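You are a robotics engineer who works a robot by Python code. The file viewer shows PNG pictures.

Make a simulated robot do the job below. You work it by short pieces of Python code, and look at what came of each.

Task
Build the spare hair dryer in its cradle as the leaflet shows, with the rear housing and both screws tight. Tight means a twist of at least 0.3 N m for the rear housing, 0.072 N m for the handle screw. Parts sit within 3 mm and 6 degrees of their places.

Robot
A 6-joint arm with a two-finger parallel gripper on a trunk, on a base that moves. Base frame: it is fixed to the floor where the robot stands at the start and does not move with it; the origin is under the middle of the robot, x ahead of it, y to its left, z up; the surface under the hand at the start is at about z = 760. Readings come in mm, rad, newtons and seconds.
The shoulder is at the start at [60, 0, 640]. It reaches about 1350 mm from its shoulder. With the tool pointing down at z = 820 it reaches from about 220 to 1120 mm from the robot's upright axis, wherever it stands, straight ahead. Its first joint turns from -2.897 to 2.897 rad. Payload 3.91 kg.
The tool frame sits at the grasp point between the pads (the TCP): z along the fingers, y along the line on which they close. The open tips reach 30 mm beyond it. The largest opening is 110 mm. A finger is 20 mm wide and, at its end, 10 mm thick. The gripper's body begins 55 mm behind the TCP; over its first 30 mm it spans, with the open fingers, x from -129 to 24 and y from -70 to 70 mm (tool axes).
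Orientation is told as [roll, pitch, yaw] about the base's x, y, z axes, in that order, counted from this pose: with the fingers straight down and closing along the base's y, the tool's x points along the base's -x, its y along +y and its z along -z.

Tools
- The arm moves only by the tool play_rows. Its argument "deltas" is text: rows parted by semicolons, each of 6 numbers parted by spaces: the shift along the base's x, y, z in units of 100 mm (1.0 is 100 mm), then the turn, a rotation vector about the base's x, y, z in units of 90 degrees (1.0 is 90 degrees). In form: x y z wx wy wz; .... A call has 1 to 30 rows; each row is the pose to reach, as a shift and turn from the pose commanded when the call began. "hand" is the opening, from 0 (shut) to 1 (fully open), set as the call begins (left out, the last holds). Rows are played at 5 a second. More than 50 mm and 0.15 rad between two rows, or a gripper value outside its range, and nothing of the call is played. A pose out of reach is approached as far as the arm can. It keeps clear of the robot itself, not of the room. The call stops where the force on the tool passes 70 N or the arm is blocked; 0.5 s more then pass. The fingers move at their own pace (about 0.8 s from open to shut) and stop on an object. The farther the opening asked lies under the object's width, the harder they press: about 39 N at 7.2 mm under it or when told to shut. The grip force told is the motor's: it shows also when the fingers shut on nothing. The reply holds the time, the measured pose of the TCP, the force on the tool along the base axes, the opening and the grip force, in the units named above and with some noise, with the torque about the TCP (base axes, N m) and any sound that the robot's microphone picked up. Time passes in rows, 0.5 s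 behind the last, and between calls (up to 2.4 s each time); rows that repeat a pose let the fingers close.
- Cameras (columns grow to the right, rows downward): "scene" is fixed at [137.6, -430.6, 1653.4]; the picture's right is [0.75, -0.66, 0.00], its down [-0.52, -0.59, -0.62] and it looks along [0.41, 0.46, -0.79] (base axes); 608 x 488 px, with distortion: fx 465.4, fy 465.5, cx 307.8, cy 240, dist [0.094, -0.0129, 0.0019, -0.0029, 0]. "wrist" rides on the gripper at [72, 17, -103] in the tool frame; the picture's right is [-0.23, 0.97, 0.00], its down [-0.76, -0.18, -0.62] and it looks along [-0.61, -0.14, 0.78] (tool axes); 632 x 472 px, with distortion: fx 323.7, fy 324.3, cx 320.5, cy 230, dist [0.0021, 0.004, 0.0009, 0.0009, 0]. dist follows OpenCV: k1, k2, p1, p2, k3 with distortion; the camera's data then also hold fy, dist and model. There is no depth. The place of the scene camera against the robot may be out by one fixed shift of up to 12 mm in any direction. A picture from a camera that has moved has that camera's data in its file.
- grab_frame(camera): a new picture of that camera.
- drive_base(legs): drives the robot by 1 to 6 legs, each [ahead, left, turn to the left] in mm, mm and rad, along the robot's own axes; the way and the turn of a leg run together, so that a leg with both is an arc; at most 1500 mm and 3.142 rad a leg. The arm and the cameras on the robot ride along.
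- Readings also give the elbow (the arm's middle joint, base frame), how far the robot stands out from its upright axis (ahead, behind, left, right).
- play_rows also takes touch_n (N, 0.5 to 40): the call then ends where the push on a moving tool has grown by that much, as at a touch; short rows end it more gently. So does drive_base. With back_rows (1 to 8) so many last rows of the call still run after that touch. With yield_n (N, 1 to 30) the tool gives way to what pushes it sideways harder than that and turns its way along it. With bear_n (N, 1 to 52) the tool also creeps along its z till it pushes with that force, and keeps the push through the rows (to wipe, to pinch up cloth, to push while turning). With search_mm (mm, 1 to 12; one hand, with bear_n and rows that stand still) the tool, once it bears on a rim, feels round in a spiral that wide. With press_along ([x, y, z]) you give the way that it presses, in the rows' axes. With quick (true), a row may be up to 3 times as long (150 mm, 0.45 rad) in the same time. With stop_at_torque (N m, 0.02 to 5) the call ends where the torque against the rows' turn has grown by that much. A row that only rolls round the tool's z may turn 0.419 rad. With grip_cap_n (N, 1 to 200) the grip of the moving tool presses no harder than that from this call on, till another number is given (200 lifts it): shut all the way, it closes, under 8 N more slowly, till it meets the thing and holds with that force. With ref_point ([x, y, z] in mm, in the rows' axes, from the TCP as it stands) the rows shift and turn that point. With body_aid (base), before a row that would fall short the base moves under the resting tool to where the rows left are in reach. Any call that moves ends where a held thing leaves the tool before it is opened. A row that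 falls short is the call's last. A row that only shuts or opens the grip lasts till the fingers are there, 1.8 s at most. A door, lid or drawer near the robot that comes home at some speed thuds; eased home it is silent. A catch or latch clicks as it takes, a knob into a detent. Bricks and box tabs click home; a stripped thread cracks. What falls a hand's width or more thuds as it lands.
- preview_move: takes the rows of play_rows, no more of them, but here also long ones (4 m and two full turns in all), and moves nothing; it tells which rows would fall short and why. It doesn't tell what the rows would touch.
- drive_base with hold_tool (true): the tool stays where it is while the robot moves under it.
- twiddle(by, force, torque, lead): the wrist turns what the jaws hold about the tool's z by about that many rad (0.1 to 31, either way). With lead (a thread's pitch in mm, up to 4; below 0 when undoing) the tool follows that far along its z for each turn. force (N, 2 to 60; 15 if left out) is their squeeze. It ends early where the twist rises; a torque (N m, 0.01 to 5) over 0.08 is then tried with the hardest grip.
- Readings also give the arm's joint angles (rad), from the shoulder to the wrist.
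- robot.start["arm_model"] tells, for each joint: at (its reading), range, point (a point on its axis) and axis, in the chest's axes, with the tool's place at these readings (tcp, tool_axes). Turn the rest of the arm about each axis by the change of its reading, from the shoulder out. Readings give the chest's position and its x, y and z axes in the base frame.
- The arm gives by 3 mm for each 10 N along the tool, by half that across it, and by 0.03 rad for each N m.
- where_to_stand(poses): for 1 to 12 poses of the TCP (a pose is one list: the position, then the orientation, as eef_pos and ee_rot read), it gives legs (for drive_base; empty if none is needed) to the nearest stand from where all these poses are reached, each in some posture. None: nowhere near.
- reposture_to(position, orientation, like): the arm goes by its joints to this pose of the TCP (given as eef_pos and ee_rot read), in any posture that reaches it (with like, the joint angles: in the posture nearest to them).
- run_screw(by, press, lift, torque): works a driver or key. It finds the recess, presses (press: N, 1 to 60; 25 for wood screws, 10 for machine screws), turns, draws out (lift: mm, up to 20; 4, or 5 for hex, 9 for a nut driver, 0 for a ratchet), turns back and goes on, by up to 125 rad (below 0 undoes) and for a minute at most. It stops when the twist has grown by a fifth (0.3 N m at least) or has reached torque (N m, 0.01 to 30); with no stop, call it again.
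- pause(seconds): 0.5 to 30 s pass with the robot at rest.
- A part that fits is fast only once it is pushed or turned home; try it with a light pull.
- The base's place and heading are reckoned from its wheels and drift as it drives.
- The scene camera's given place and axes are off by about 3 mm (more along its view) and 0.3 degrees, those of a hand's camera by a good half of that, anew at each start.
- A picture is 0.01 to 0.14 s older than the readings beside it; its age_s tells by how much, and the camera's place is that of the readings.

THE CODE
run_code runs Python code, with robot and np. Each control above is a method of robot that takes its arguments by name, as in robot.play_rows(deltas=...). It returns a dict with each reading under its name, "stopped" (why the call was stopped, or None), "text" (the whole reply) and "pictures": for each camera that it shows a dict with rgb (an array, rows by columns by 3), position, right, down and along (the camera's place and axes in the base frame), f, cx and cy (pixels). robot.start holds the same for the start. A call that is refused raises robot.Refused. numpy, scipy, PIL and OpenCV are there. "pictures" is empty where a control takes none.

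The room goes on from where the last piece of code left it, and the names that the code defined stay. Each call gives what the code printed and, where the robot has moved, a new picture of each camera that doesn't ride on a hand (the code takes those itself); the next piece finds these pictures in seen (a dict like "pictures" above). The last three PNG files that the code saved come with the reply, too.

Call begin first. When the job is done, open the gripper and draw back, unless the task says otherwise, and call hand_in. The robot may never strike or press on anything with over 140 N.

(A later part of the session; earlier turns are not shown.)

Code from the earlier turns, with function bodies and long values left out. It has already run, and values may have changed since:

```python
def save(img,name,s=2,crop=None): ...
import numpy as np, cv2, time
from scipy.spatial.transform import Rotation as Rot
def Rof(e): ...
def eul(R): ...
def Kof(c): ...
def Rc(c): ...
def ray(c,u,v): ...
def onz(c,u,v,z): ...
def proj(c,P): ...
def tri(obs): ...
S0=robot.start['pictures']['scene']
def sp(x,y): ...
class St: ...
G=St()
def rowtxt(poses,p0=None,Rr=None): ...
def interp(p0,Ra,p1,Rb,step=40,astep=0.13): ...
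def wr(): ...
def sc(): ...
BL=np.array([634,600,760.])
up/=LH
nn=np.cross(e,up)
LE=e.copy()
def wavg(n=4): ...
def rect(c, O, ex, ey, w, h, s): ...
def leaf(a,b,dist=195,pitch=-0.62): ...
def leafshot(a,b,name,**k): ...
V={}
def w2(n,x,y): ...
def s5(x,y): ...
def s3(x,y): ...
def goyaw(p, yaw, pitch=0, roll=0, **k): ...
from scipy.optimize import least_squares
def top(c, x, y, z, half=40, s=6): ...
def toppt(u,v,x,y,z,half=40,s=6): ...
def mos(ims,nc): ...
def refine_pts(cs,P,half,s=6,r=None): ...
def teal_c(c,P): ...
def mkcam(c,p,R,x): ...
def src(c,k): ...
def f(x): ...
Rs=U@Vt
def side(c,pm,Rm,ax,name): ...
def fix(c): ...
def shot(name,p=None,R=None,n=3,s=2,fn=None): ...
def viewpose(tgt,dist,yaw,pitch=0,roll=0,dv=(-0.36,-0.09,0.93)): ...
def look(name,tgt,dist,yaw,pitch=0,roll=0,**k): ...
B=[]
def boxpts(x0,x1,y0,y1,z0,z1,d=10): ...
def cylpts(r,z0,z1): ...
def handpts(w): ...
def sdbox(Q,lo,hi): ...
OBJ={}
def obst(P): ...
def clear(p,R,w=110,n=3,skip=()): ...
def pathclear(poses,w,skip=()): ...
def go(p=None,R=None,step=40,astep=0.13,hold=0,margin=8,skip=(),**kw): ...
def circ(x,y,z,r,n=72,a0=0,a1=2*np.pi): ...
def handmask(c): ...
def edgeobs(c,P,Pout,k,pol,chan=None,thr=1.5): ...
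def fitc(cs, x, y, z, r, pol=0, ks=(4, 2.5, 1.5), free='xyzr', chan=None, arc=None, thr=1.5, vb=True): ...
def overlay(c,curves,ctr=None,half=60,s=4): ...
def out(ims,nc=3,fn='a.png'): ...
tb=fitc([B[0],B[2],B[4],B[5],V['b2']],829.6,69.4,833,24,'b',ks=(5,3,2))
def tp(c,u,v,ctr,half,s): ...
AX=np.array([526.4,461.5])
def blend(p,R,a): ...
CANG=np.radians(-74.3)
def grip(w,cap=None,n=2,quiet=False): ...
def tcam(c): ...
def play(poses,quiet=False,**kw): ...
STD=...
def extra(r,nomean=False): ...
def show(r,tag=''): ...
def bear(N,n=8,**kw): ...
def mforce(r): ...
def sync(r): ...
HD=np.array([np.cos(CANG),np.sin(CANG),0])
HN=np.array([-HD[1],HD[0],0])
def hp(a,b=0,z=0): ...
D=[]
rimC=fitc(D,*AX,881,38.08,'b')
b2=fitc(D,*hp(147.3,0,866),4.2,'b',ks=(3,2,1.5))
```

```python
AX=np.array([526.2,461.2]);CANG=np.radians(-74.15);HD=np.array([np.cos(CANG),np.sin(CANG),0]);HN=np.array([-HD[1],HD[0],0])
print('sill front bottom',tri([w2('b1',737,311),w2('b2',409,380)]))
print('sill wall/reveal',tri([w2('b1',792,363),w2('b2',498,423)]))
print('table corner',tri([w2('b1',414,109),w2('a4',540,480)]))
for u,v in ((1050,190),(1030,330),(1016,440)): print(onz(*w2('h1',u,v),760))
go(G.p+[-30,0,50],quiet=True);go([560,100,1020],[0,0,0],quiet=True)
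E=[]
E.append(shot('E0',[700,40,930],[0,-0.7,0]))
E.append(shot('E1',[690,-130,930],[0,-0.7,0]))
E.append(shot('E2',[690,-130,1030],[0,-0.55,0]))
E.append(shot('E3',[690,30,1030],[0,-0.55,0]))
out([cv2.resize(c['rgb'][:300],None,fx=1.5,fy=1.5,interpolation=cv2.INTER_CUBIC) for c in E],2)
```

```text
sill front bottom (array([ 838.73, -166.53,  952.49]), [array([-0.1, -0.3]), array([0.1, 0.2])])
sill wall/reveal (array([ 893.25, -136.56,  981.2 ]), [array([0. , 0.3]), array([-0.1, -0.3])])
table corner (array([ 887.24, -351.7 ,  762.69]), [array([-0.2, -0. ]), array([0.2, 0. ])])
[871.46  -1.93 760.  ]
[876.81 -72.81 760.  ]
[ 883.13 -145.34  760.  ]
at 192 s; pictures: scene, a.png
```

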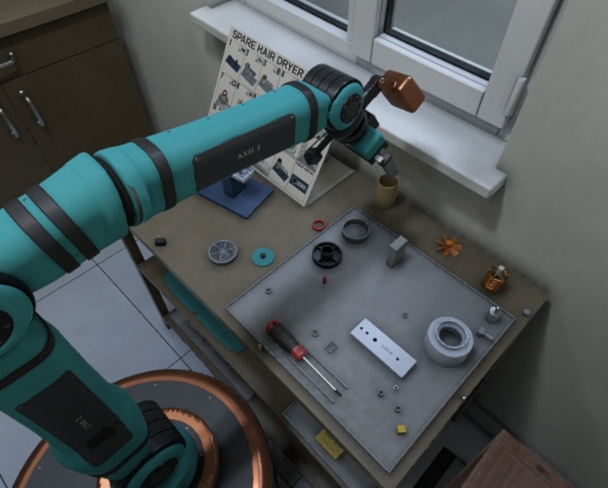

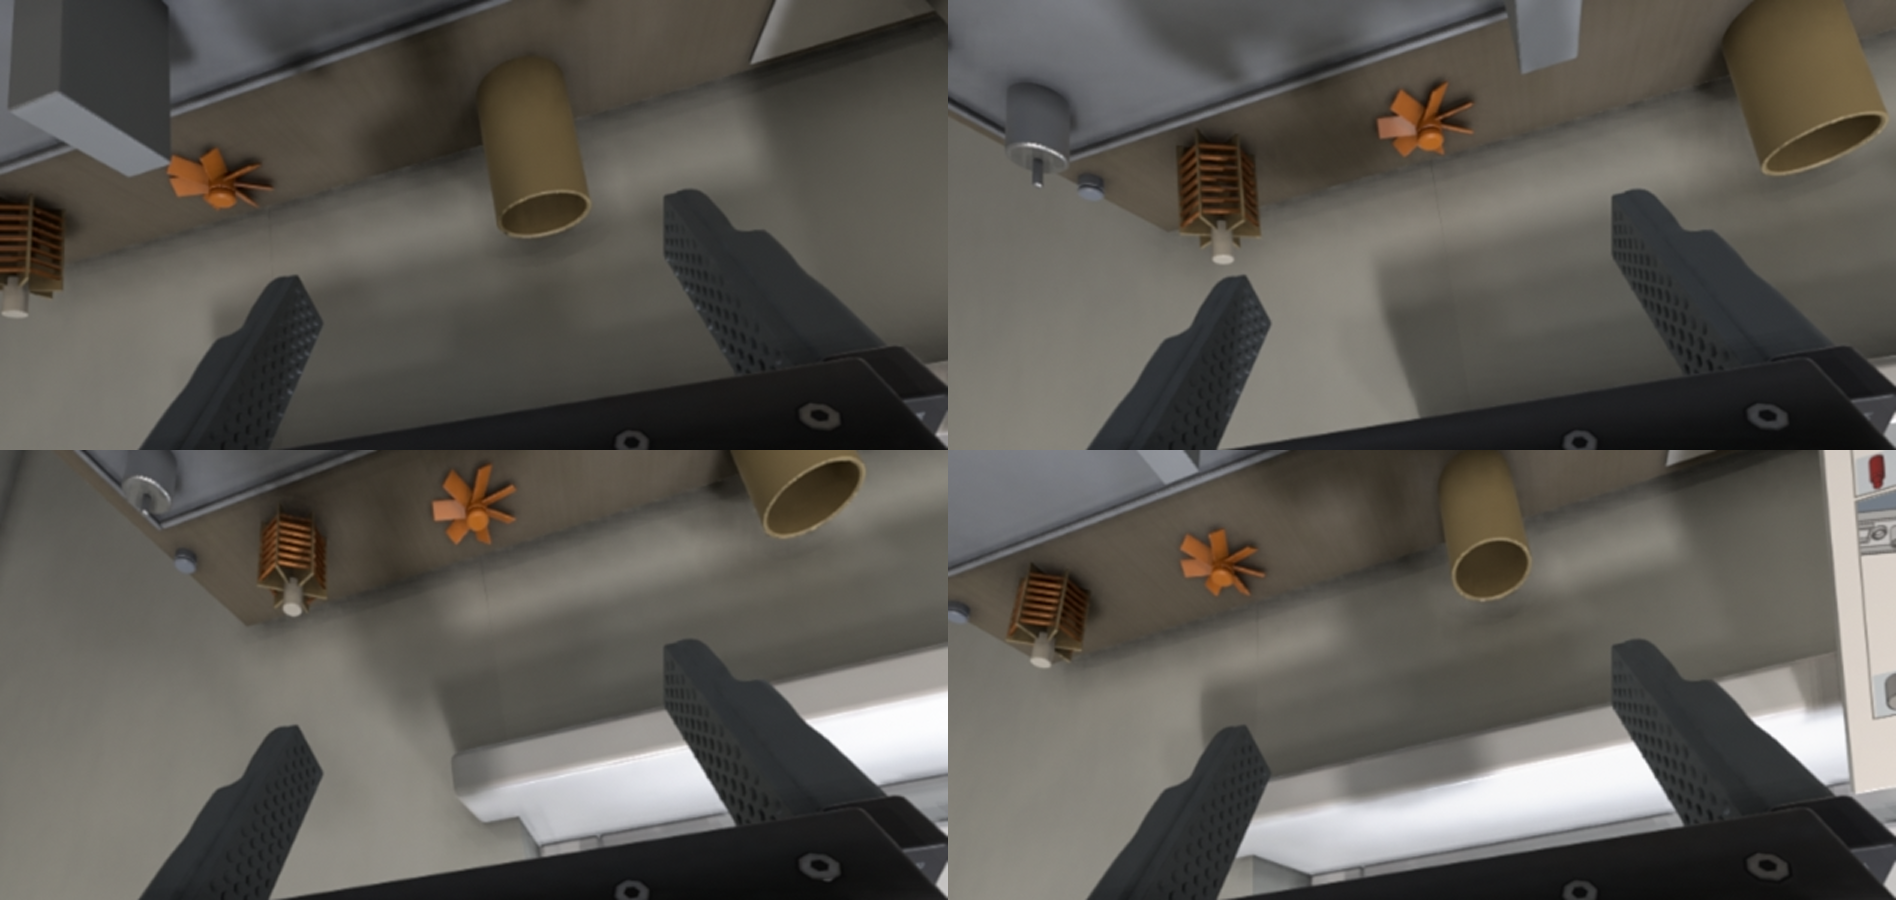

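```python
def e15(i,x,y): return (E[i],((x-948*(i%2))+.5)/1.5-.5,((y-450*(i//2))+.5)/1.5-.5)
print('sill corner',tri([w2('b1',737,311),w2('b2',409,380),e15(2,455,756)]))
print('sill reveal',tri([w2('b1',792,363),w2('b2',498,423),e15(2,521,817)]))
for ob in (e15(2,660,712),e15(2,940,647),e15(3,1280,775),e15(3,1600,703),e15(3,1830,654),w2('b2',800,289),w2('b2',1130,209)): print('sill bottom edge',onz(*ob,952))
for ob in (e15(0,280,210),e15(0,470,152),e15(0,620,108),e15(1,1280,206),e15(1,1600,110),e15(2,248,626),e15(3,1420,560)): print('table back',onz(*ob,760))
print('heater top',tri([w2('b1',524,124),w2('b2',203,208),w2('a4',644,482),e15(0,14,313),e15(1,1222,258),e15(2,292,610),e15(3,1042,662)]))
print('knob top',tri([w2('b1',356,50),w2('b2',53,136),w2('a4',505,421),e15(1,1091,194),e15(2,186,566),e15(3,959,616)]))
print('fan top',tri([w2('a4',860,385),e15(0,221,199),e15(1,1431,141),e15(2,478,520),e15(3,1222,580),(B[4],91,672-600),(B[2],427,538-300)]))
print('motor shaft top',tri([w2('a4',519,386),w2('a3',122,556),e15(1,1038,184),e15(2,145,513)]))
tb=fitc([B[0],B[2],B[4],B[5],V['b2'],V['h1']]+E,*tb,'b',ks=(3,2))
print('post',tri([e15(0,133,175),e15(1,1521,72),e15(3,1168,484)]),onz(*e15(0,10,110),837),onz(*e15(0,58,92),837),onz(*e15(0,170,163),837))
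```

```text
sill corner (array([ 839.53, -166.28,  952.54]), [array([ 0.2, -0.1]), array([0.6, 0.3]), array([-0.9, -0.4])])
sill reveal (array([ 893.22, -136.14,  981.28]), [array([0.4, 0.3]), array([ 0.2, -0.3]), array([-0.8, -0. ])])
sill bottom edge [835.97 -44.61 952.  ]
sill bottom edge [824.07  89.53 952.  ]
sill bottom edge [831.85 -82.74 952.  ]
sill bottom edge [819.39 108.77 952.  ]
sill bottom edge [815.   218.93 952.  ]
sill bottom edge [822.47  63.63 952.  ]
sill bottom edge [804.94 212.   952.  ]
table back [ 888.55 -122.66  760.  ]
table back [873.42  28.66 760.  ]
table back [865.27 128.86 760.  ]
table back [ 895.5  -258.64  760.  ]
table back [871.61 -18.1  760.  ]
table back [ 893.58 -353.49  760.  ]
table back [880.33  17.01 760.  ]
heater top (array([ 817.35, -262.65,  832.43]), [array([-0.6,  0.2]), array([0.9, 0. ]), array([0.3, 0.7]), array([ 0.4, -0.4]), array([ 0.4, -0.4]), array([ 0. , -0.3]), array([-1.6, -0.3])])
knob top (array([ 815.57, -349.77,  768.05]), [array([-0. ,  0.3]), array([ 1.8, -0.1]), array([0. , 1.2]), array([ 0.1, -1.9]), array([-0.4, -0. ]), array([-2.2, -0.3])])
fan top (array([ 832.69, -129.51,  778.79]), [array([-0.2,  1.2]), array([0.6, 0.2]), array([ 0.1, -0.5]), array([0. , 0.6]), array([-0.1, -1.9]), array([-0.2,  0.1]), array([-0.5,  0.5])])
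motor shaft top (array([ 744.13, -310.03,  812.41]), [array([0.3, 0.1]), array([-0. ,  0.6]), array([-0.5, -0.9]), array([-0.4, -0.2])])
circle [825.98  67.26 839.78  24.45] n 537 mad 0.46
post (array([724.27, -86.71, 835.74]), [array([ 0.1, -0.1]), array([-0. ,  0.3]), array([-0.1, -0.2])]) [683.71 -89.02 837.  ] [682.35 -70.47 837.  ] [721.54 -68.23 837.  ]
at 192 s; pictures: none, as the robot has not moved
```

```python
K3=[([817.35,-262.65,832.43],s5(606,741)),([815.57,-349.77,768.05],s5(735,958)),([832.69,-129.51,778.79],s5(345,611)),([744.13,-310.03,812.41],s5(590,938)),([893.22,-136.14,981.28],s5(580,238)),([839.53,-166.28,952.54],s5(535,390)),([826.3,67.3,839],s3(775,511)),([704.01,-105.77,860.5],s5(150,614)),([697.9,-12.1,861],s3(739,630)),([694.76,41.3,874.9],s3(686,577)),([526.3,461.4,808.4],s3(206,457)),([452.7,502,768.5],s3(119,503)),([524.3,252.6,768.5],s3(350,618)),([636.4,286.9,768.5],s3(431,540)),([383.7,135.2,774],s3(292,800)),([483.5,135.2,762.5],s3(399,741)),([430.8,50.7,769],s3(416,843))]
def scam(c,x):
    d=dict(c);d['position']=np.array([137.6,-430.6,1653.4])+x[:3];M=Rc(S0)@Rot.from_rotvec(x[3:]/1000).as_matrix().T;d['right'],d['down'],d['along']=M;return d
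f=lambda x:np.r_[np.concatenate([proj(scam(S0,x),P)[0]-o[1:] for P,o in K3]),x[:3]/20,x[3:]/12]
s=least_squares(f,np.zeros(6));XS=s.x;print(XS,s.fun[:-6].reshape(-1,2).T)
def sc(n=2):
    cs=[robot.grab_frame(camera='scene')['pictures']['scene'] for i in range(n)];c=dict(cs[0]);c['rgb']=np.mean([x['rgb'] for x in cs],0).round().astype(np.uint8);return scam(c,XS)
SC0=scam(S0,XS)
go([560,-100,1100],[0,-0.6,0],quiet=True)
pt=np.array([520,-250,1230.]);ims=[]
cam=SC0['position'];y=pt+Rs[:,2]*-80+Rs[:,0]*-80-cam;y/=np.linalg.norm(y);z=Rs[:,2]-y*(Rs[:,2]@y);z/=np.linalg.norm(z);Rs1=np.array([np.cross(y,z),y,z]).T
r=go(pt,Rs1,hold=3,quiet=True);c1=sc();c1['P']=np.array(r['eef_pos']);c1['R']=Rof(r['ee_rot'])
r=go(pt,Rs1@Rot.from_rotvec([0,0,np.pi/2]).as_matrix(),hold=3,quiet=True);c2=sc();c2['P']=np.array(r['eef_pos']);c2['R']=Rof(r['ee_rot'])
side(c1,c1['P'],c1['R'],0,'a.png');side(c2,c2['P']+c2['R'][:,0]*-120,c2['R'],1,'b.png')
go(pt,Rs1,quiet=True);go([560,-100,1100],[0,-0.6,0],quiet=True)
```

```text
[ 0.21  6.18 -5.6   1.86  0.45  3.45] [[ 0.63  0.6   0.08 -0.53 -1.5  -0.49  0.32  0.69  0.39  0.6  -0.23 -0.61  0.62  0.31  0.11  0.33 -1.14]
 [-0.31  0.02 -0.06  0.06  0.22  0.3   0.26  0.36 -0.66  0.16 -0.44 -0.11  1.68 -0.94  0.38 -0.62 -0.43]]
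at 206 s; pictures: scene, a.png, b.png
```

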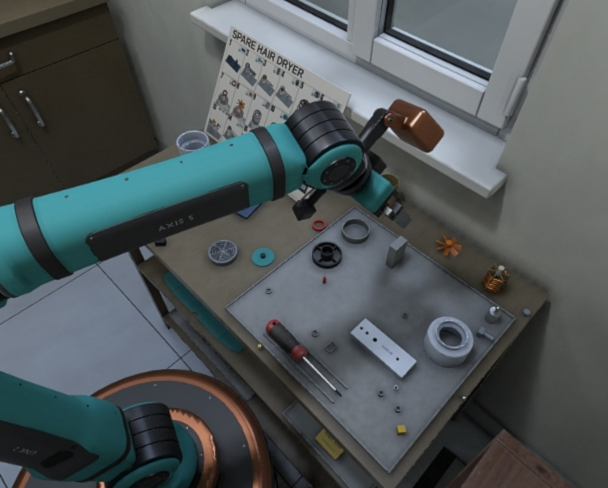

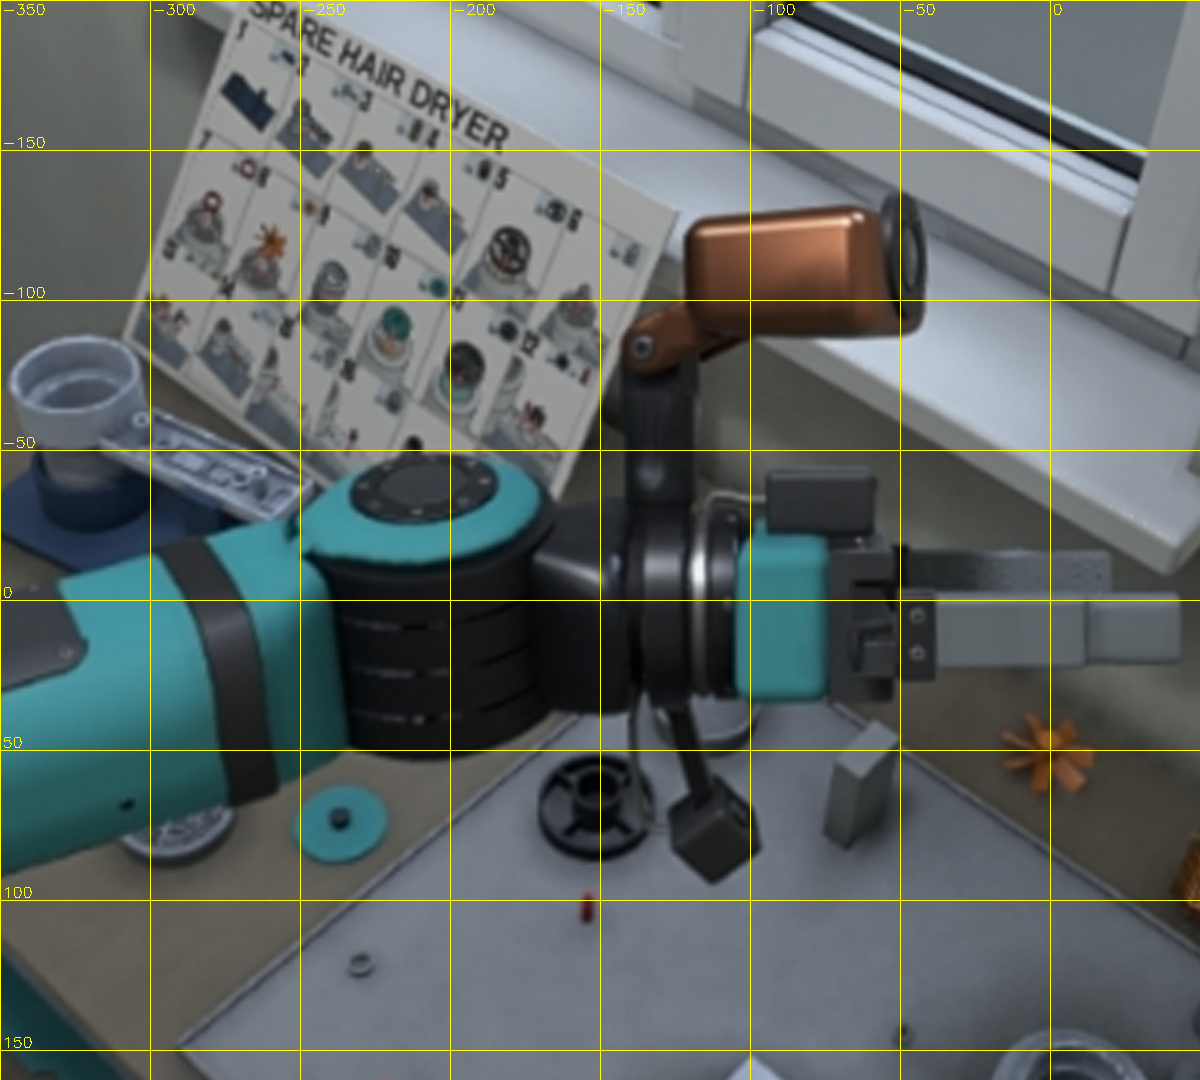

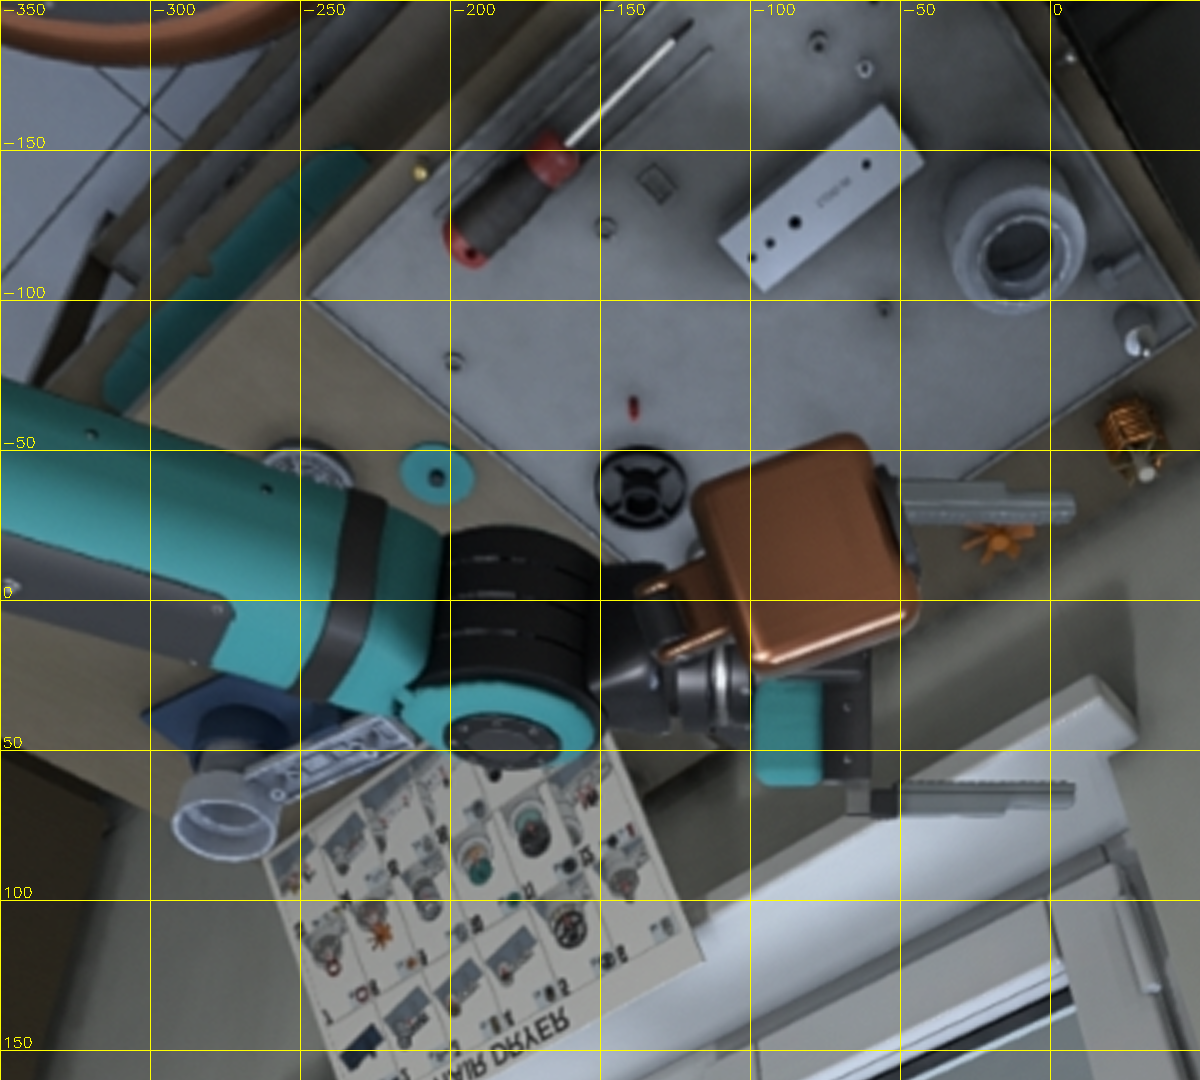

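```python
o=boxpts(-133,-87,-32,32,-33,33,8); a=np.radians(20); o=np.c_[o[:,0],-17+o[:,1]*np.cos(a)-o[:,2]*np.sin(a),-83+o[:,1]*np.sin(a)+o[:,2]*np.cos(a)]
o=o[(o[:,1]>-57)&(o[:,1]<25)&(o[:,2]<-43)&(o[:,2]>-123)]
HB={'body':np.vstack([boxpts(-27,27,-59,59,-103,-54),boxpts(-44,-27,-35,35,-96,-57)]),'orange':o,'brk':boxpts(-98,-30,-16,18,-144,-116),'cam':np.vstack([boxpts(62,95,0,35,-130,-95,8),boxpts(30,70,5,25,-140,-115)]),'wrist':cylpts(37,-170,-103),'j5':np.vstack([cylpts(62,-232,-184),cylpts(52,-250,-166)])}
def handpts(w):
    d=dict(HB); d['fing']=np.vstack([boxpts(-10,10,w/2,w/2+10,5,30,5),boxpts(-10,10,-w/2-10,-w/2,5,30,5),boxpts(-11,11,w/2,w/2+15,-55,5,6),boxpts(-11,11,-w/2-15,-w/2,-55,5,6)]); return d
def obst(P):
    o={}
    xw=P[:,0]+0.066*(P[:,1]+136)
    o['wall']=892-xw
    o['sill']=sdbox(np.c_[xw,P[:,1],P[:,2]],[836.5,-168,950],[1200,900,983])
    Q=(P-BL)@np.array([LE,up,nn]).T
    o['leaf']=np.minimum(sdbox(Q,[-8,-5,-40],[422,305,3]),sdbox(P,[670,190,700],[830,620,800]))
    o['table']=np.where((P[:,0]>300)&(P[:,1]>-395),P[:,2]-760-3*((P[:,0]<790)&(P[:,1]<100)),999)
    for k,(x,y,r,zt) in OBJ.items():
        a=np.hypot(P[:,0]-x,P[:,1]-y)-r;b=P[:,2]-zt; o[k]=np.hypot(np.maximum(a,0),np.maximum(b,0))+np.minimum(np.maximum(a,b),0)
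    return o
OBJ.update(tube=(826.3,67.3,25.5,839),heater=(817.4,-262.7,25,833),motor=(744,-310,15,813),rear=(622,-293,45,825),p1=(690,-79,13,837),p2=(715,-77,13,837),p3=(703,-78,13,837),nest=(694.7,41,33,778),fan=(832.7,-129.5,33,779),mount=(597,38,37,790))
def Rt(az,tilt,flip=0):
    # fingers point down and towards azimuth az; flip=0: orange housing on the az side (up), 1: on the other
    R=Rot.from_euler('z',az).as_matrix()@Rof([0,-tilt,0])
    return R@np.diag([-1.,-1,1]) if flip else R
def search(name,xy,zs,ks,w,tilts=range(0,80,5),top_=6):
    res=[]
    for flip in (0,1):
      for az in range(-110,111,10):
        for t in tilts:
            R=Rt(np.radians(az),np.radians(t),flip)
            for zc in zs:
                for k in ks:
                    p=np.r_[xy,zc]-R[:,2]*k
                    cl=clear(p,R,w,2,skip=(('fing',name),('fing','table')))
                    res.append((cl[0][0],flip,az,t,zc,k,cl))
    res.sort(key=lambda x:-x[0])
    print(name);[print('  ',r) for r in res[:top_]]
    return res
t0=time.time()
RT=search('tube',(826.3,67.3),(790,810,830),(18,),66,range(20,75,5),10)
RF=search('fan',(832.7,-129.5),(779,),(22,),30,range(0,70,5),8)
print(time.time()-t0)
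```

```text
tube
   (10.4, 0, -10, 70, 830, 18, [(10.4, 'orange', 'sill'), (16.4, 'cam', 'table')])
   (10.2, 0, -20, 70, 830, 18, [(10.2, 'orange', 'sill'), (19.2, 'body', 'leaf')])
   (9.2, 1, -10, 45, 830, 18, [(9.2, 'cam', 'sill'), (14.9, 'orange', 'nest')])
   (8.5, 1, -20, 45, 830, 18, [(8.5, 'cam', 'sill'), (8.5, 'orange', 'leaf')])
   (7.8, 1, -20, 50, 830, 18, [(7.8, 'orange', 'table'), (9.8, 'orange', 'leaf')])
   (4.8, 1, -10, 50, 830, 18, [(4.8, 'orange', 'table'), (10.8, 'orange', 'nest')])
   (1.6, 1, 0, 45, 830, 18, [(1.6, 'orange', 'nest'), (9.5, 'cam', 'sill')])
   (1.6, 1, 10, 45, 830, 18, [(1.6, 'orange', 'nest'), (5.7, 'cam', 'sill')])
   (1.5, 0, -20, 60, 790, 18, [(1.5, 'orange', 'sill'), (4.2, 'cam', 'table')])
   (1.4, 0, 0, 70, 830, 18, [(1.4, 'cam', 'nest'), (9.7, 'orange', 'sill')])
fan
   (4.6, 0, 20, 55, 779, 22, [(4.6, 'orange', 'sill'), (5.3, 'cam', 'table')])
   (0.7, 0, 30, 55, 779, 22, [(0.7, 'orange', 'sill'), (5.3, 'cam', 'table')])
   (0.3, 0, 10, 55, 779, 22, [(0.3, 'body', 'p2'), (1.3, 'body', 'p3')])
   (-0.5, 0, 0, 50, 779, 22, [(-0.5, 'body', 'p2'), (0.3, 'orange', 'sill')])
   (-0.6, 0, 10, 50, 779, 22, [(-0.6, 'orange', 'sill'), (0.2, 'body', 'p2')])
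   (-1.1, 0, 40, 55, 779, 22, [(-1.1, 'orange', 'sill'), (5.3, 'cam', 'table')])
   (-2.1, 1, -50, 30, 779, 22, [(-2.1, 'cam', 'sill'), (5.2, 'j5', 'sill')])
   (-2.1, 1, -40, 30, 779, 22, [(-2.1, 'cam', 'sill'), (4.3, 'orange', 'p2')])
13.789710283279419
at 206 s; pictures: none, as the robot has not moved
```

```python
res=[]
for flip,ts in ((1,range(38,56,2)),(0,range(62,80,2))):
  for az in range(-22,1,3):
    for t in ts:
        R=Rt(np.radians(az),np.radians(t),flip); th=np.radians(t); h=np.array([np.cos(np.radians(az)),np.sin(np.radians(az)),0])
        for zc in (822,827,832):
            corner=np.array([826.3,67.3,zc])+h*9
            p=corner-h*(30*np.sin(th)+10*np.cos(th))+np.array([0,0,30*np.cos(th)-10*np.sin(th)])
            cl=clear(p,R,66,3,skip=(('fing','tube'),));res.append((cl[0][0],flip,az,t,zc,p,cl))
res.sort(key=lambda x:-x[0])
for r in [r for r in res if r[1]==1][:5]+[r for r in res if r[1]==0][:5]: print(r)
b=[r for r in res if r[1]==1][0];Rb=Rt(np.radians(b[2]),np.radians(b[3]),1)
print(robot.preview_move(deltas=rowtxt([(np.array([600,50,1050.]),Rof([0,0,1.5])),(np.array([600,50,1000.]),Rof([0,0,2.9])),(np.array([650,70,1000.]),Rb),(b[5],Rb)]))['text'])
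```

```text
(17.8, 1, -13, 46, 832, array([807.27,  71.69, 845.65]), [(17.8, 'cam', 'sill'), (20.3, 'orange', 'table'), (22.5, 'orange', 'leaf')])
(17.2, 1, -10, 46, 832, array([807.07,  70.69, 845.65]), [(17.2, 'orange', 'nest'), (17.4, 'orange', 'table'), (18.1, 'cam', 'sill')])
(15.3, 1, -13, 46, 827, array([807.27,  71.69, 840.65]), [(15.3, 'orange', 'table'), (17.8, 'cam', 'sill'), (22.1, 'orange', 'nest')])
(15.1, 1, -16, 48, 832, array([807.09,  72.81, 844.64]), [(15.1, 'orange', 'table'), (15.4, 'orange', 'leaf'), (22.3, 'cam', 'sill')])
(15.0, 1, -16, 46, 827, array([807.53,  72.68, 840.65]), [(15.0, 'orange', 'leaf'), (15.4, 'orange', 'table'), (17.4, 'cam', 'sill')])
(16.0, 0, -16, 70, 832, array([804.56,  73.53, 832.86]), [(16.0, 'orange', 'sill'), (16.1, 'cam', 'table'), (23.6, 'body', 'leaf')])
(15.6, 0, -19, 70, 832, array([804.92,  74.66, 832.86]), [(15.6, 'orange', 'sill'), (16.1, 'cam', 'table'), (18.5, 'body', 'leaf')])
(13.7, 0, -22, 70, 832, array([805.34,  75.77, 832.86]), [(13.7, 'body', 'leaf'), (14.2, 'cam', 'leaf'), (14.9, 'orange', 'sill')])
(13.1, 0, -13, 70, 832, array([804.27,  72.39, 832.86]), [(13.1, 'cam', 'table'), (16.0, 'orange', 'sill'), (26.0, 'cam', 'nest')])
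(13.1, 0, -10, 70, 832, array([804.03,  71.23, 832.86]), [(13.1, 'cam', 'table'), (15.9, 'orange', 'sill'), (19.1, 'cam', 'nest')])
every row is in reach
at 206 s; pictures: scene
```

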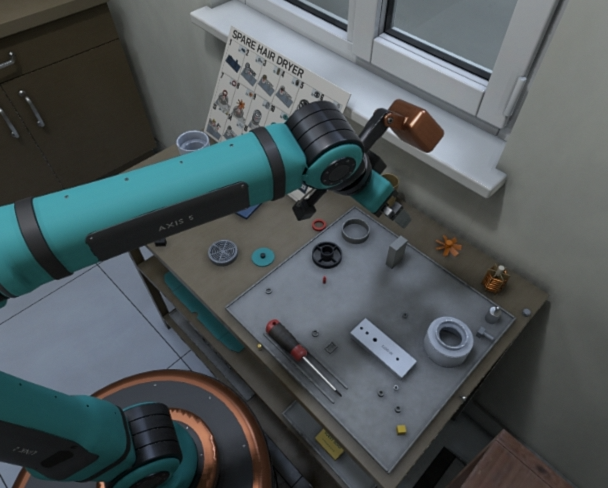

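```python
print(onz(*w2('a3',1043,163),760),onz(SC0,*sp(524,588),760),onz(SC0,*sp(223,368),760))
BR=onz(SC0,*sp(524,588),760);BL=onz(SC0,*sp(223,368),760);LE=(BR-BL)/np.linalg.norm(BR-BL)
T_=[]
for (x,y),B_ in (((305,48),BL),((661,256),BR)):
    o,d=ray(SC0,*sp(x,y)); t=(B_-o)@LE/(d@LE); T_.append(o+t*d)
print(T_,np.linalg.norm(BR-BL));up=(T_[0]+T_[1]-BL-BR)/2;up-=LE*(up@LE);print(np.linalg.norm(up));up/=np.linalg.norm(up);nn=np.cross(LE,up)
az=np.radians(-12);Rb=Rt(az,np.radians(46),1);h=np.array([np.cos(az),np.sin(az),0]);th=np.radians(46)
pg=np.array([826.3,67.3,831])+h*9-h*(30*np.sin(th)+10*np.cos(th))+np.array([0,0,30*np.cos(th)-10*np.sin(th)])
print(pg,clear(pg,Rb,70,4,skip=(('fing','tube'),)))
go([580,30,1060],[0,0,1.5],quiet=True);go([580,30,1040],[0,0,2.85],quiet=True,hand=70/110);r=go([660,60,1020],Rb);print(r['joint angles'])
r=go(pg-h*70+[0,0,40],Rb,step=25,hold=2);print(r['joint angles'])
c=shot('t1',fn='a.png');q=fitc([c],*tb,'b',free='xy');print(clear(G.p,G.R,70))
```

```text
[659.94 191.11 760.  ] [663.04 194.32 760.  ] [630.9  607.18 760.  ]
[array([ 780.92,  618.86, 1019.35]), array([ 813.22,  206.01, 1013.6 ])] 414.1084994427869
297.3998474551794
[807.2   71.36 844.65] [(17.9, 'cam', 'sill'), (19.3, 'orange', 'table'), (21.3, 'orange', 'nest'), (31.3, 'fing', 'wall')]
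 t213 p [659.8, 62.1, 1019.0] e [0.0, 0.8, 2.934] F [-0.1, -0.1, 0.2] T [0.04, 0.02, -0.02] w 69.6 gf 0.0 | 
[-0.199, -0.218, 0.0, 1.991, -0.478, 0.667, -2.464]
 t215 p [737.7, 85.7, 886.2] e [-0.001, 0.802, 2.931] F [0.1, -0.3, 0.7] T [0.01, -0.01, 0.02] w 69.6 gf 0.1 | mean force: [0.91, 0.07, -0.48]
[-0.215, -0.023, 0.0, 2.056, -0.733, 0.457, -2.159]
circle [826.02  66.94 839.78  24.45] n 72 mad 0.46
[(47.9, 'orange', 'mount'), (53.2, 'fing', 'leaf'), (55.1, 'body', 'leaf')]
at 215 s; pictures: scene, a.png
```

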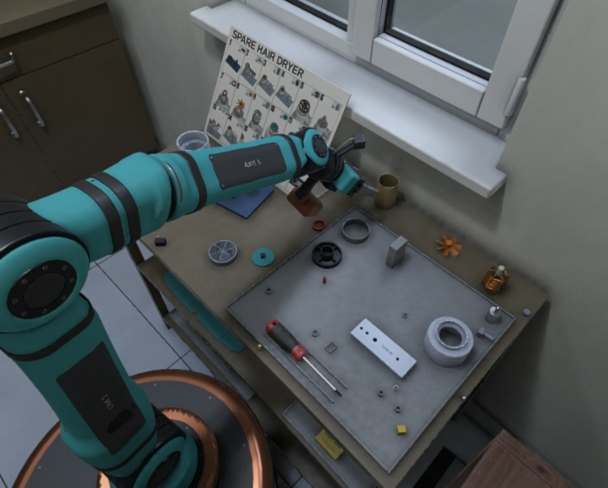

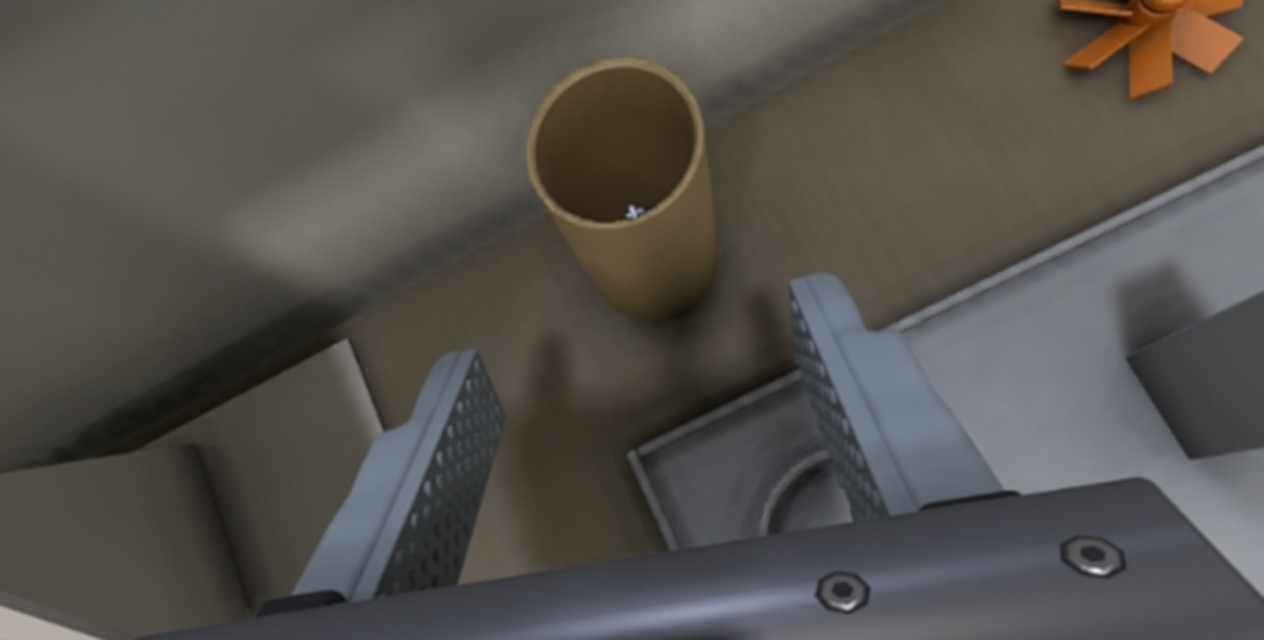

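```python
del OBJ['tube']
r=go(pg-h*35+[0,0,12],Rb,step=6,touch_n=5)
if not r['stopped']: r=go(pg,Rb,step=5,touch_n=5)
c=shot('t2',fn='a.png');q=fitc([c],*tb,'b',free='xy');print(c['R'].T@(q[:3]-c['P']))
save(sc()['rgb'],'b.png',5,(270,100,470,260))
```

```text
t218 p [772.3, 77.0, 855.4] e [-0.001, 0.802, 2.932] F [0.1, -0.2, -0.2] T [-0.02, 0.0, -0.01] w 69.6 gf 0.1 | 
 t220 p [807.2, 73.7, 843.7] e [-0.001, 0.798, 2.935] F [0.2, -0.5, -0.1] T [-0.01, 0.02, 0.01] w 69.6 gf 0.1 | 
circle [825.74  67.09 839.78  24.45] n 63 mad 0.72
[11.01  2.08 17.  ]
at 220 s; pictures: scene, a.png, b.png
```

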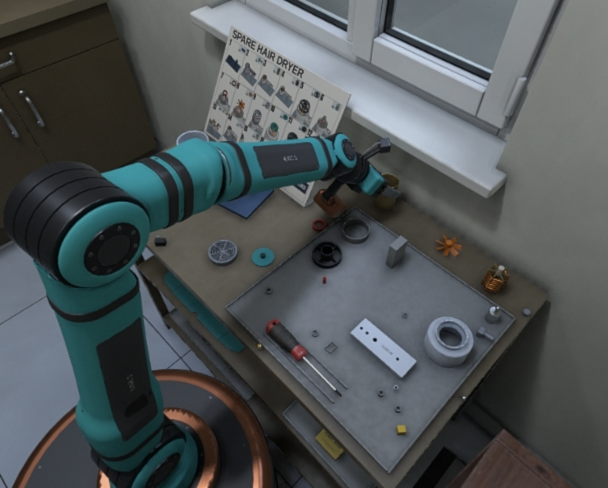

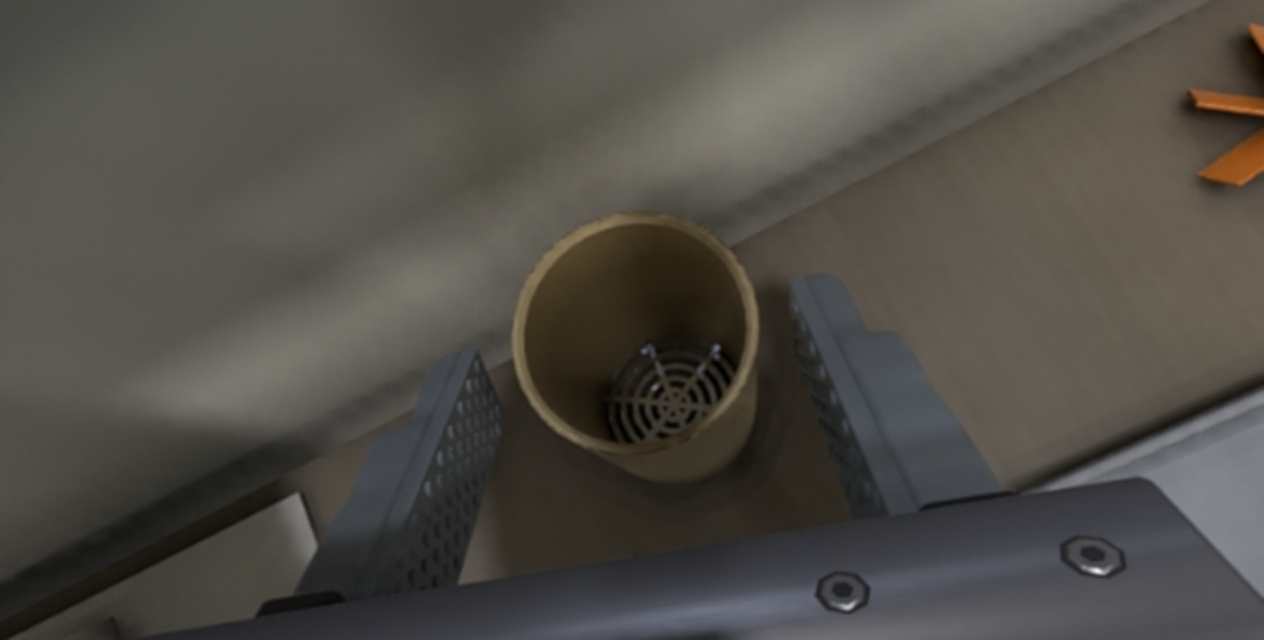

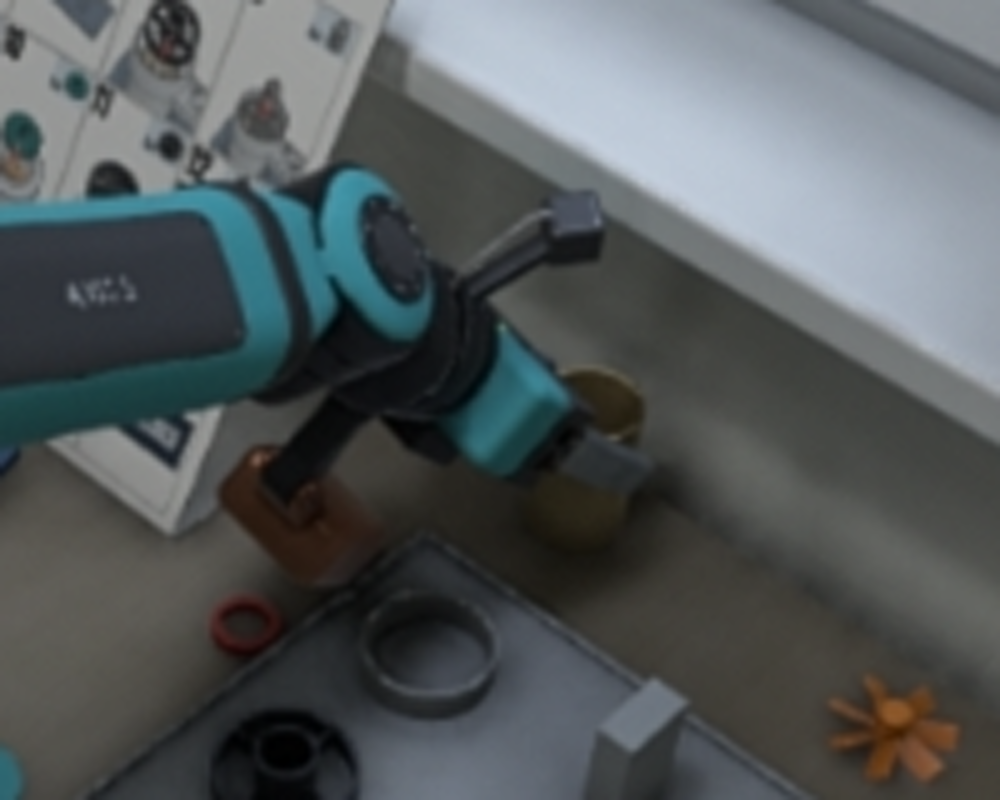

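```python
go(G.p+Rb[:,1]*1.5,quiet=True)
grip(0,15,n=7)
c=shot('t3');q=fitc([c],*tb,'b',free='xy');print(c['R'].T@(q[:3]-c['P']))
r=go(G.p-h*6+[0,0,10],step=4,touch_n=8)
r=go(G.p-h*40+[0,0,25],step=8,touch_n=8)
r=go(G.p-h*70+[0,0,70],step=20,hold=2)
c=shot('t4',fn='a.png')
print(np.abs(V['t4']['rgb'][100:230,250:380].astype(int)-V['t3']['rgb'][100:230,250:380]).mean())
out([V['t3']['rgb'][60:280,200:440],V['t4']['rgb'][60:280,200:440]],2,'b.png')
```

```text
t223 p [806.9, 71.6, 844.1] e [0.001, 0.8, 2.936] F [-0.6, 0.5, 1.3] T [0.02, 0.0, 0.02] w 51.0 gf 14.5 | mean force: [0.03, 0.15, 0.75]
circle [825.75  66.26 839.78  24.45] n 44 mad 0.42
[10.96  0.54 16.89]
 t224 p [803.2, 72.5, 853.8] e [0.003, 0.8, 2.937] F [-0.2, -0.1, -0.1] T [0.0, 0.02, -0.03] w 51.0 gf 14.9 | 
 t226 p [761.1, 78.6, 881.7] e [0.004, 0.799, 2.936] F [-0.9, 0.2, -0.1] T [-0.03, -0.02, 0.0] w 51.0 gf 14.2 | 
 t228 p [694.2, 93.5, 950.8] e [0.005, 0.799, 2.938] F [1.1, 0.0, 0.1] T [-0.01, 0.03, 0.01] w 51.0 gf 14.5 | mean force: [-0.41, 0.09, 0.24]
19.042761341222878
at 228 s; pictures: scene, a.png, b.png
```

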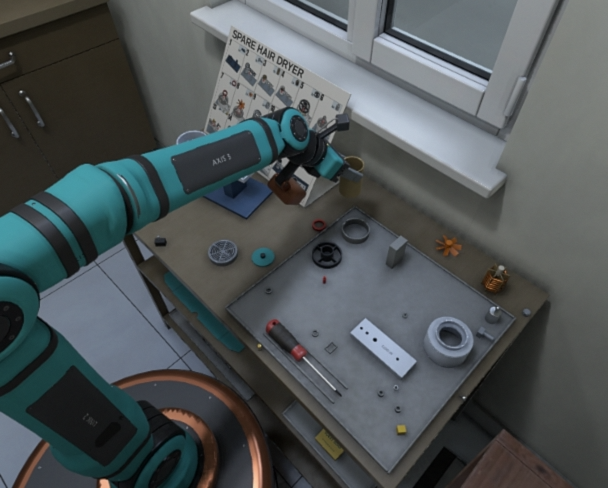

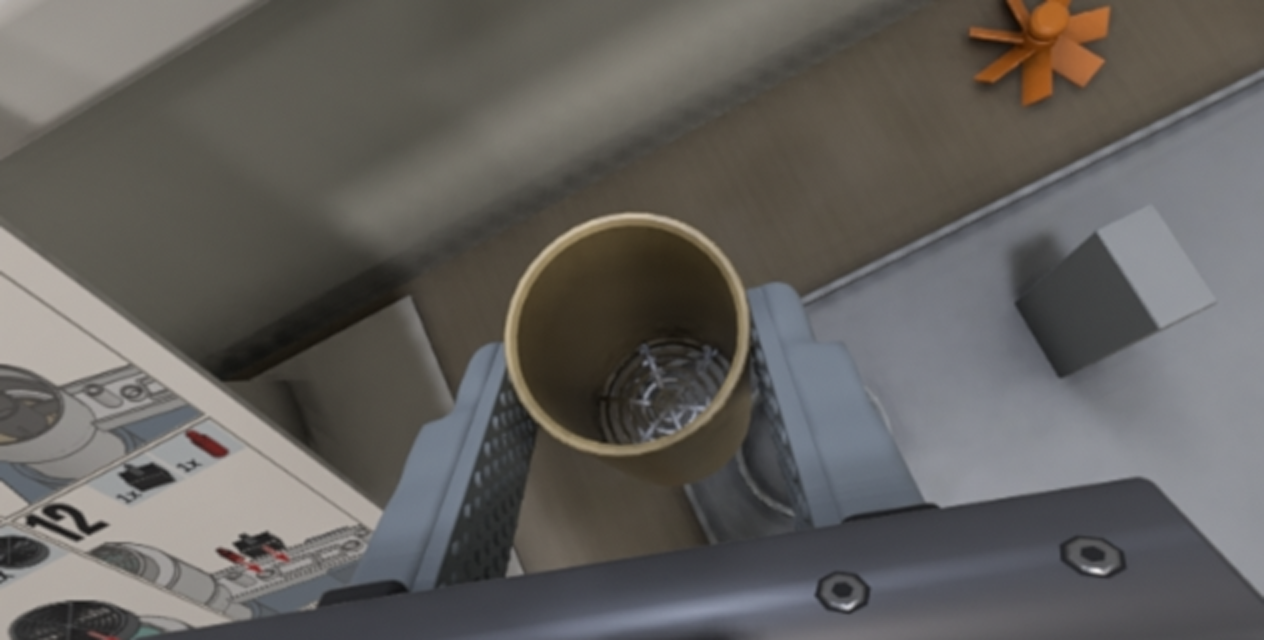

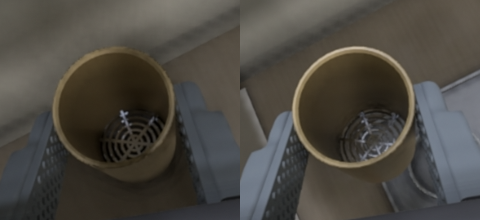

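```python
S1=sc()
def so(x,y,z): return onz(S1,*sp(x,y),z)
for n,(x,y,z) in dict(lamp=(583,816,765),ring=(567,645,764),mount=(590,737,770),pin=(825,917,766),cov1=(661,968,780),cov2=(707,926,780),cov3=(858,1054,780),cov4=(815,1099,780),sdh=(432,945,785),sdt=(633,1157,770),sw=(92,693,770),fuse=(388,1008,778),yel=(815,1255,780),relief=(1055,962,780),rear=(968,965,823),scr1=(798,1131,770),scr2=(1002,1162,768),n1=(752,1150,770),n2=(804,1197,770),grille=(278,727,774)).items(): print(n,so(x,y,z))
OBJ.update(lamp=(*so(583,816,765)[:2],6,786),cov1=(*so(700,965,780)[:2],32,781),cov2=(*so(760,1010,780)[:2],32,781),cov3=(*so(820,1060,780)[:2],32,781),sd1=(*so(440,955,785)[:2],22,797),sd2=(*so(480,995,785)[:2],22,797))
d0=np.array([825.75,66.5,0])-V['t3']['P']*[1,1,0]
pp=np.array([625,-125,V['t3']['P'][2]+3])-d0
print(pp,clear(pp,Rb,70,4))
go([640,60,985],quiet=True);go([pp[0],pp[1],985],quiet=True);go(pp+[0,0,15],step=20,quiet=True)
r=go(pp-[0,0,8],step=2,touch_n=3)
```

```text
lamp [542.32 -13.51 765.  ]
ring [645.87 119.95 764.  ]
mount [593.35  34.67 770.  ]
pin [ 614.3  -189.33  766.  ]
cov1 [ 492.92 -146.2   780.  ]
cov2 [ 539.48 -144.29  780.  ]
cov3 [ 547.15 -273.53  780.  ]
cov4 [ 503.36 -275.38  780.  ]
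sdh [384.73 -32.2  785.  ]
sdt [ 393.11 -223.98  770.  ]
sw [326.03 326.28 770.  ]
fuse [335.83 -46.2  778.  ]
yel [ 432.25 -337.95  780.  ]
relief [ 698.4  -316.48  780.  ]
rear [ 626.75 -287.32  823.  ]
scr1 [ 483.75 -280.48  770.  ]
scr2 [ 566.61 -375.2   768.  ]
n1 [ 452.82 -269.75  770.  ]
n2 [ 456.   -310.19  770.  ]
grille [415.12 199.49 774.  ]
[ 605.77 -120.65  846.67] [(18.4, 'orange', 'table'), (34.1, 'fing', 'p1'), (36.6, 'orange', 'cov1'), (42.4, 'orange', 'sd2')]
!! off by [ 3.73 23.65  0.6 ] 0.01337678572038998
 t230 p [609.5, -97.0, 985.6] e [0.005, 0.806, 2.925] F [-0.6, 0.6, -0.8] T [0.01, -0.04, 0.0] w 51.0 gf 14.7 | out of reach, approached as far as the arm can: row 5 (row 5: joint 6 at its end (1 is at the shoulder); short by 26.0 mm and 0.017 rad)
!! off by [ 3.33  4.15 -0.57] 0.011401750271331293
 t232 p [609.1, -116.5, 861.1] e [0.016, 0.803, 2.925] F [-0.5, 0.0, -0.5] T [0.0, 0.05, -0.01] w 51.0 gf 14.5 | 
 t234 p [606.4, -118.8, 850.4] e [0.018, 0.803, 2.923] F [1.0, -1.6, 0.2] T [-0.02, -0.03, -0.03] w 51.0 gf 14.0 | stopped in row 8: TOUCH
at 234 s; pictures: scene
```

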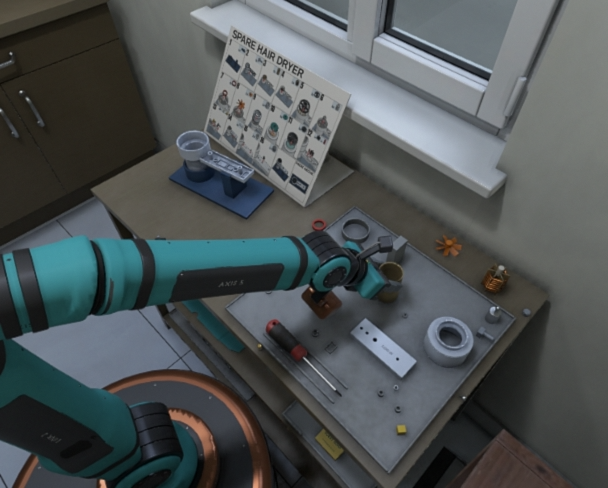

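```python
c=shot('t5',fn='a.png')
grip(72,n=4)
r=go(G.p-h*20+[0,0,50],step=12)
r=go([580,-50,980],Rt(np.radians(-20),0.4,1),hand=1.0)
go([600,-100,1000],[0,0,1.5],quiet=True);go([600,-100,980],[0,0,0],quiet=True)
F=[look('F0',[625,-123,845],175,0,0.1),look('F1',[625,-123,845],175,-1.3,0.1)]
q=fitc(F,625,-123,844,24.45,'b',ks=(8,4,2))
out([overlay(c,[circ(*q)],half=80,s=3) for c in F],2,'b.png')
```

```text
t236 p [607.2, -119.5, 849.5] e [0.018, 0.803, 2.923] F [-0.2, -0.7, -1.0] T [0.01, -0.01, 0.01] w 72.0 gf 0.1 | mean force: [0.06, -0.41, 0.19]
 t237 p [587.5, -113.5, 899.4] e [0.025, 0.809, 2.92] F [0.4, 0.4, 0.5] T [0.01, 0.01, -0.01] w 72.0 gf 0.0 | 
 t239 p [577.0, -51.7, 978.5] e [-0.004, 0.404, 2.789] F [0.3, 0.5, -0.6] T [-0.01, 0.0, 0.03] w 110.0 gf 0.2 | 
circle [ 626.38 -124.21  845.49   24.85] n 143 mad 0.56
at 248 s; pictures: scene, a.png, b.png
```

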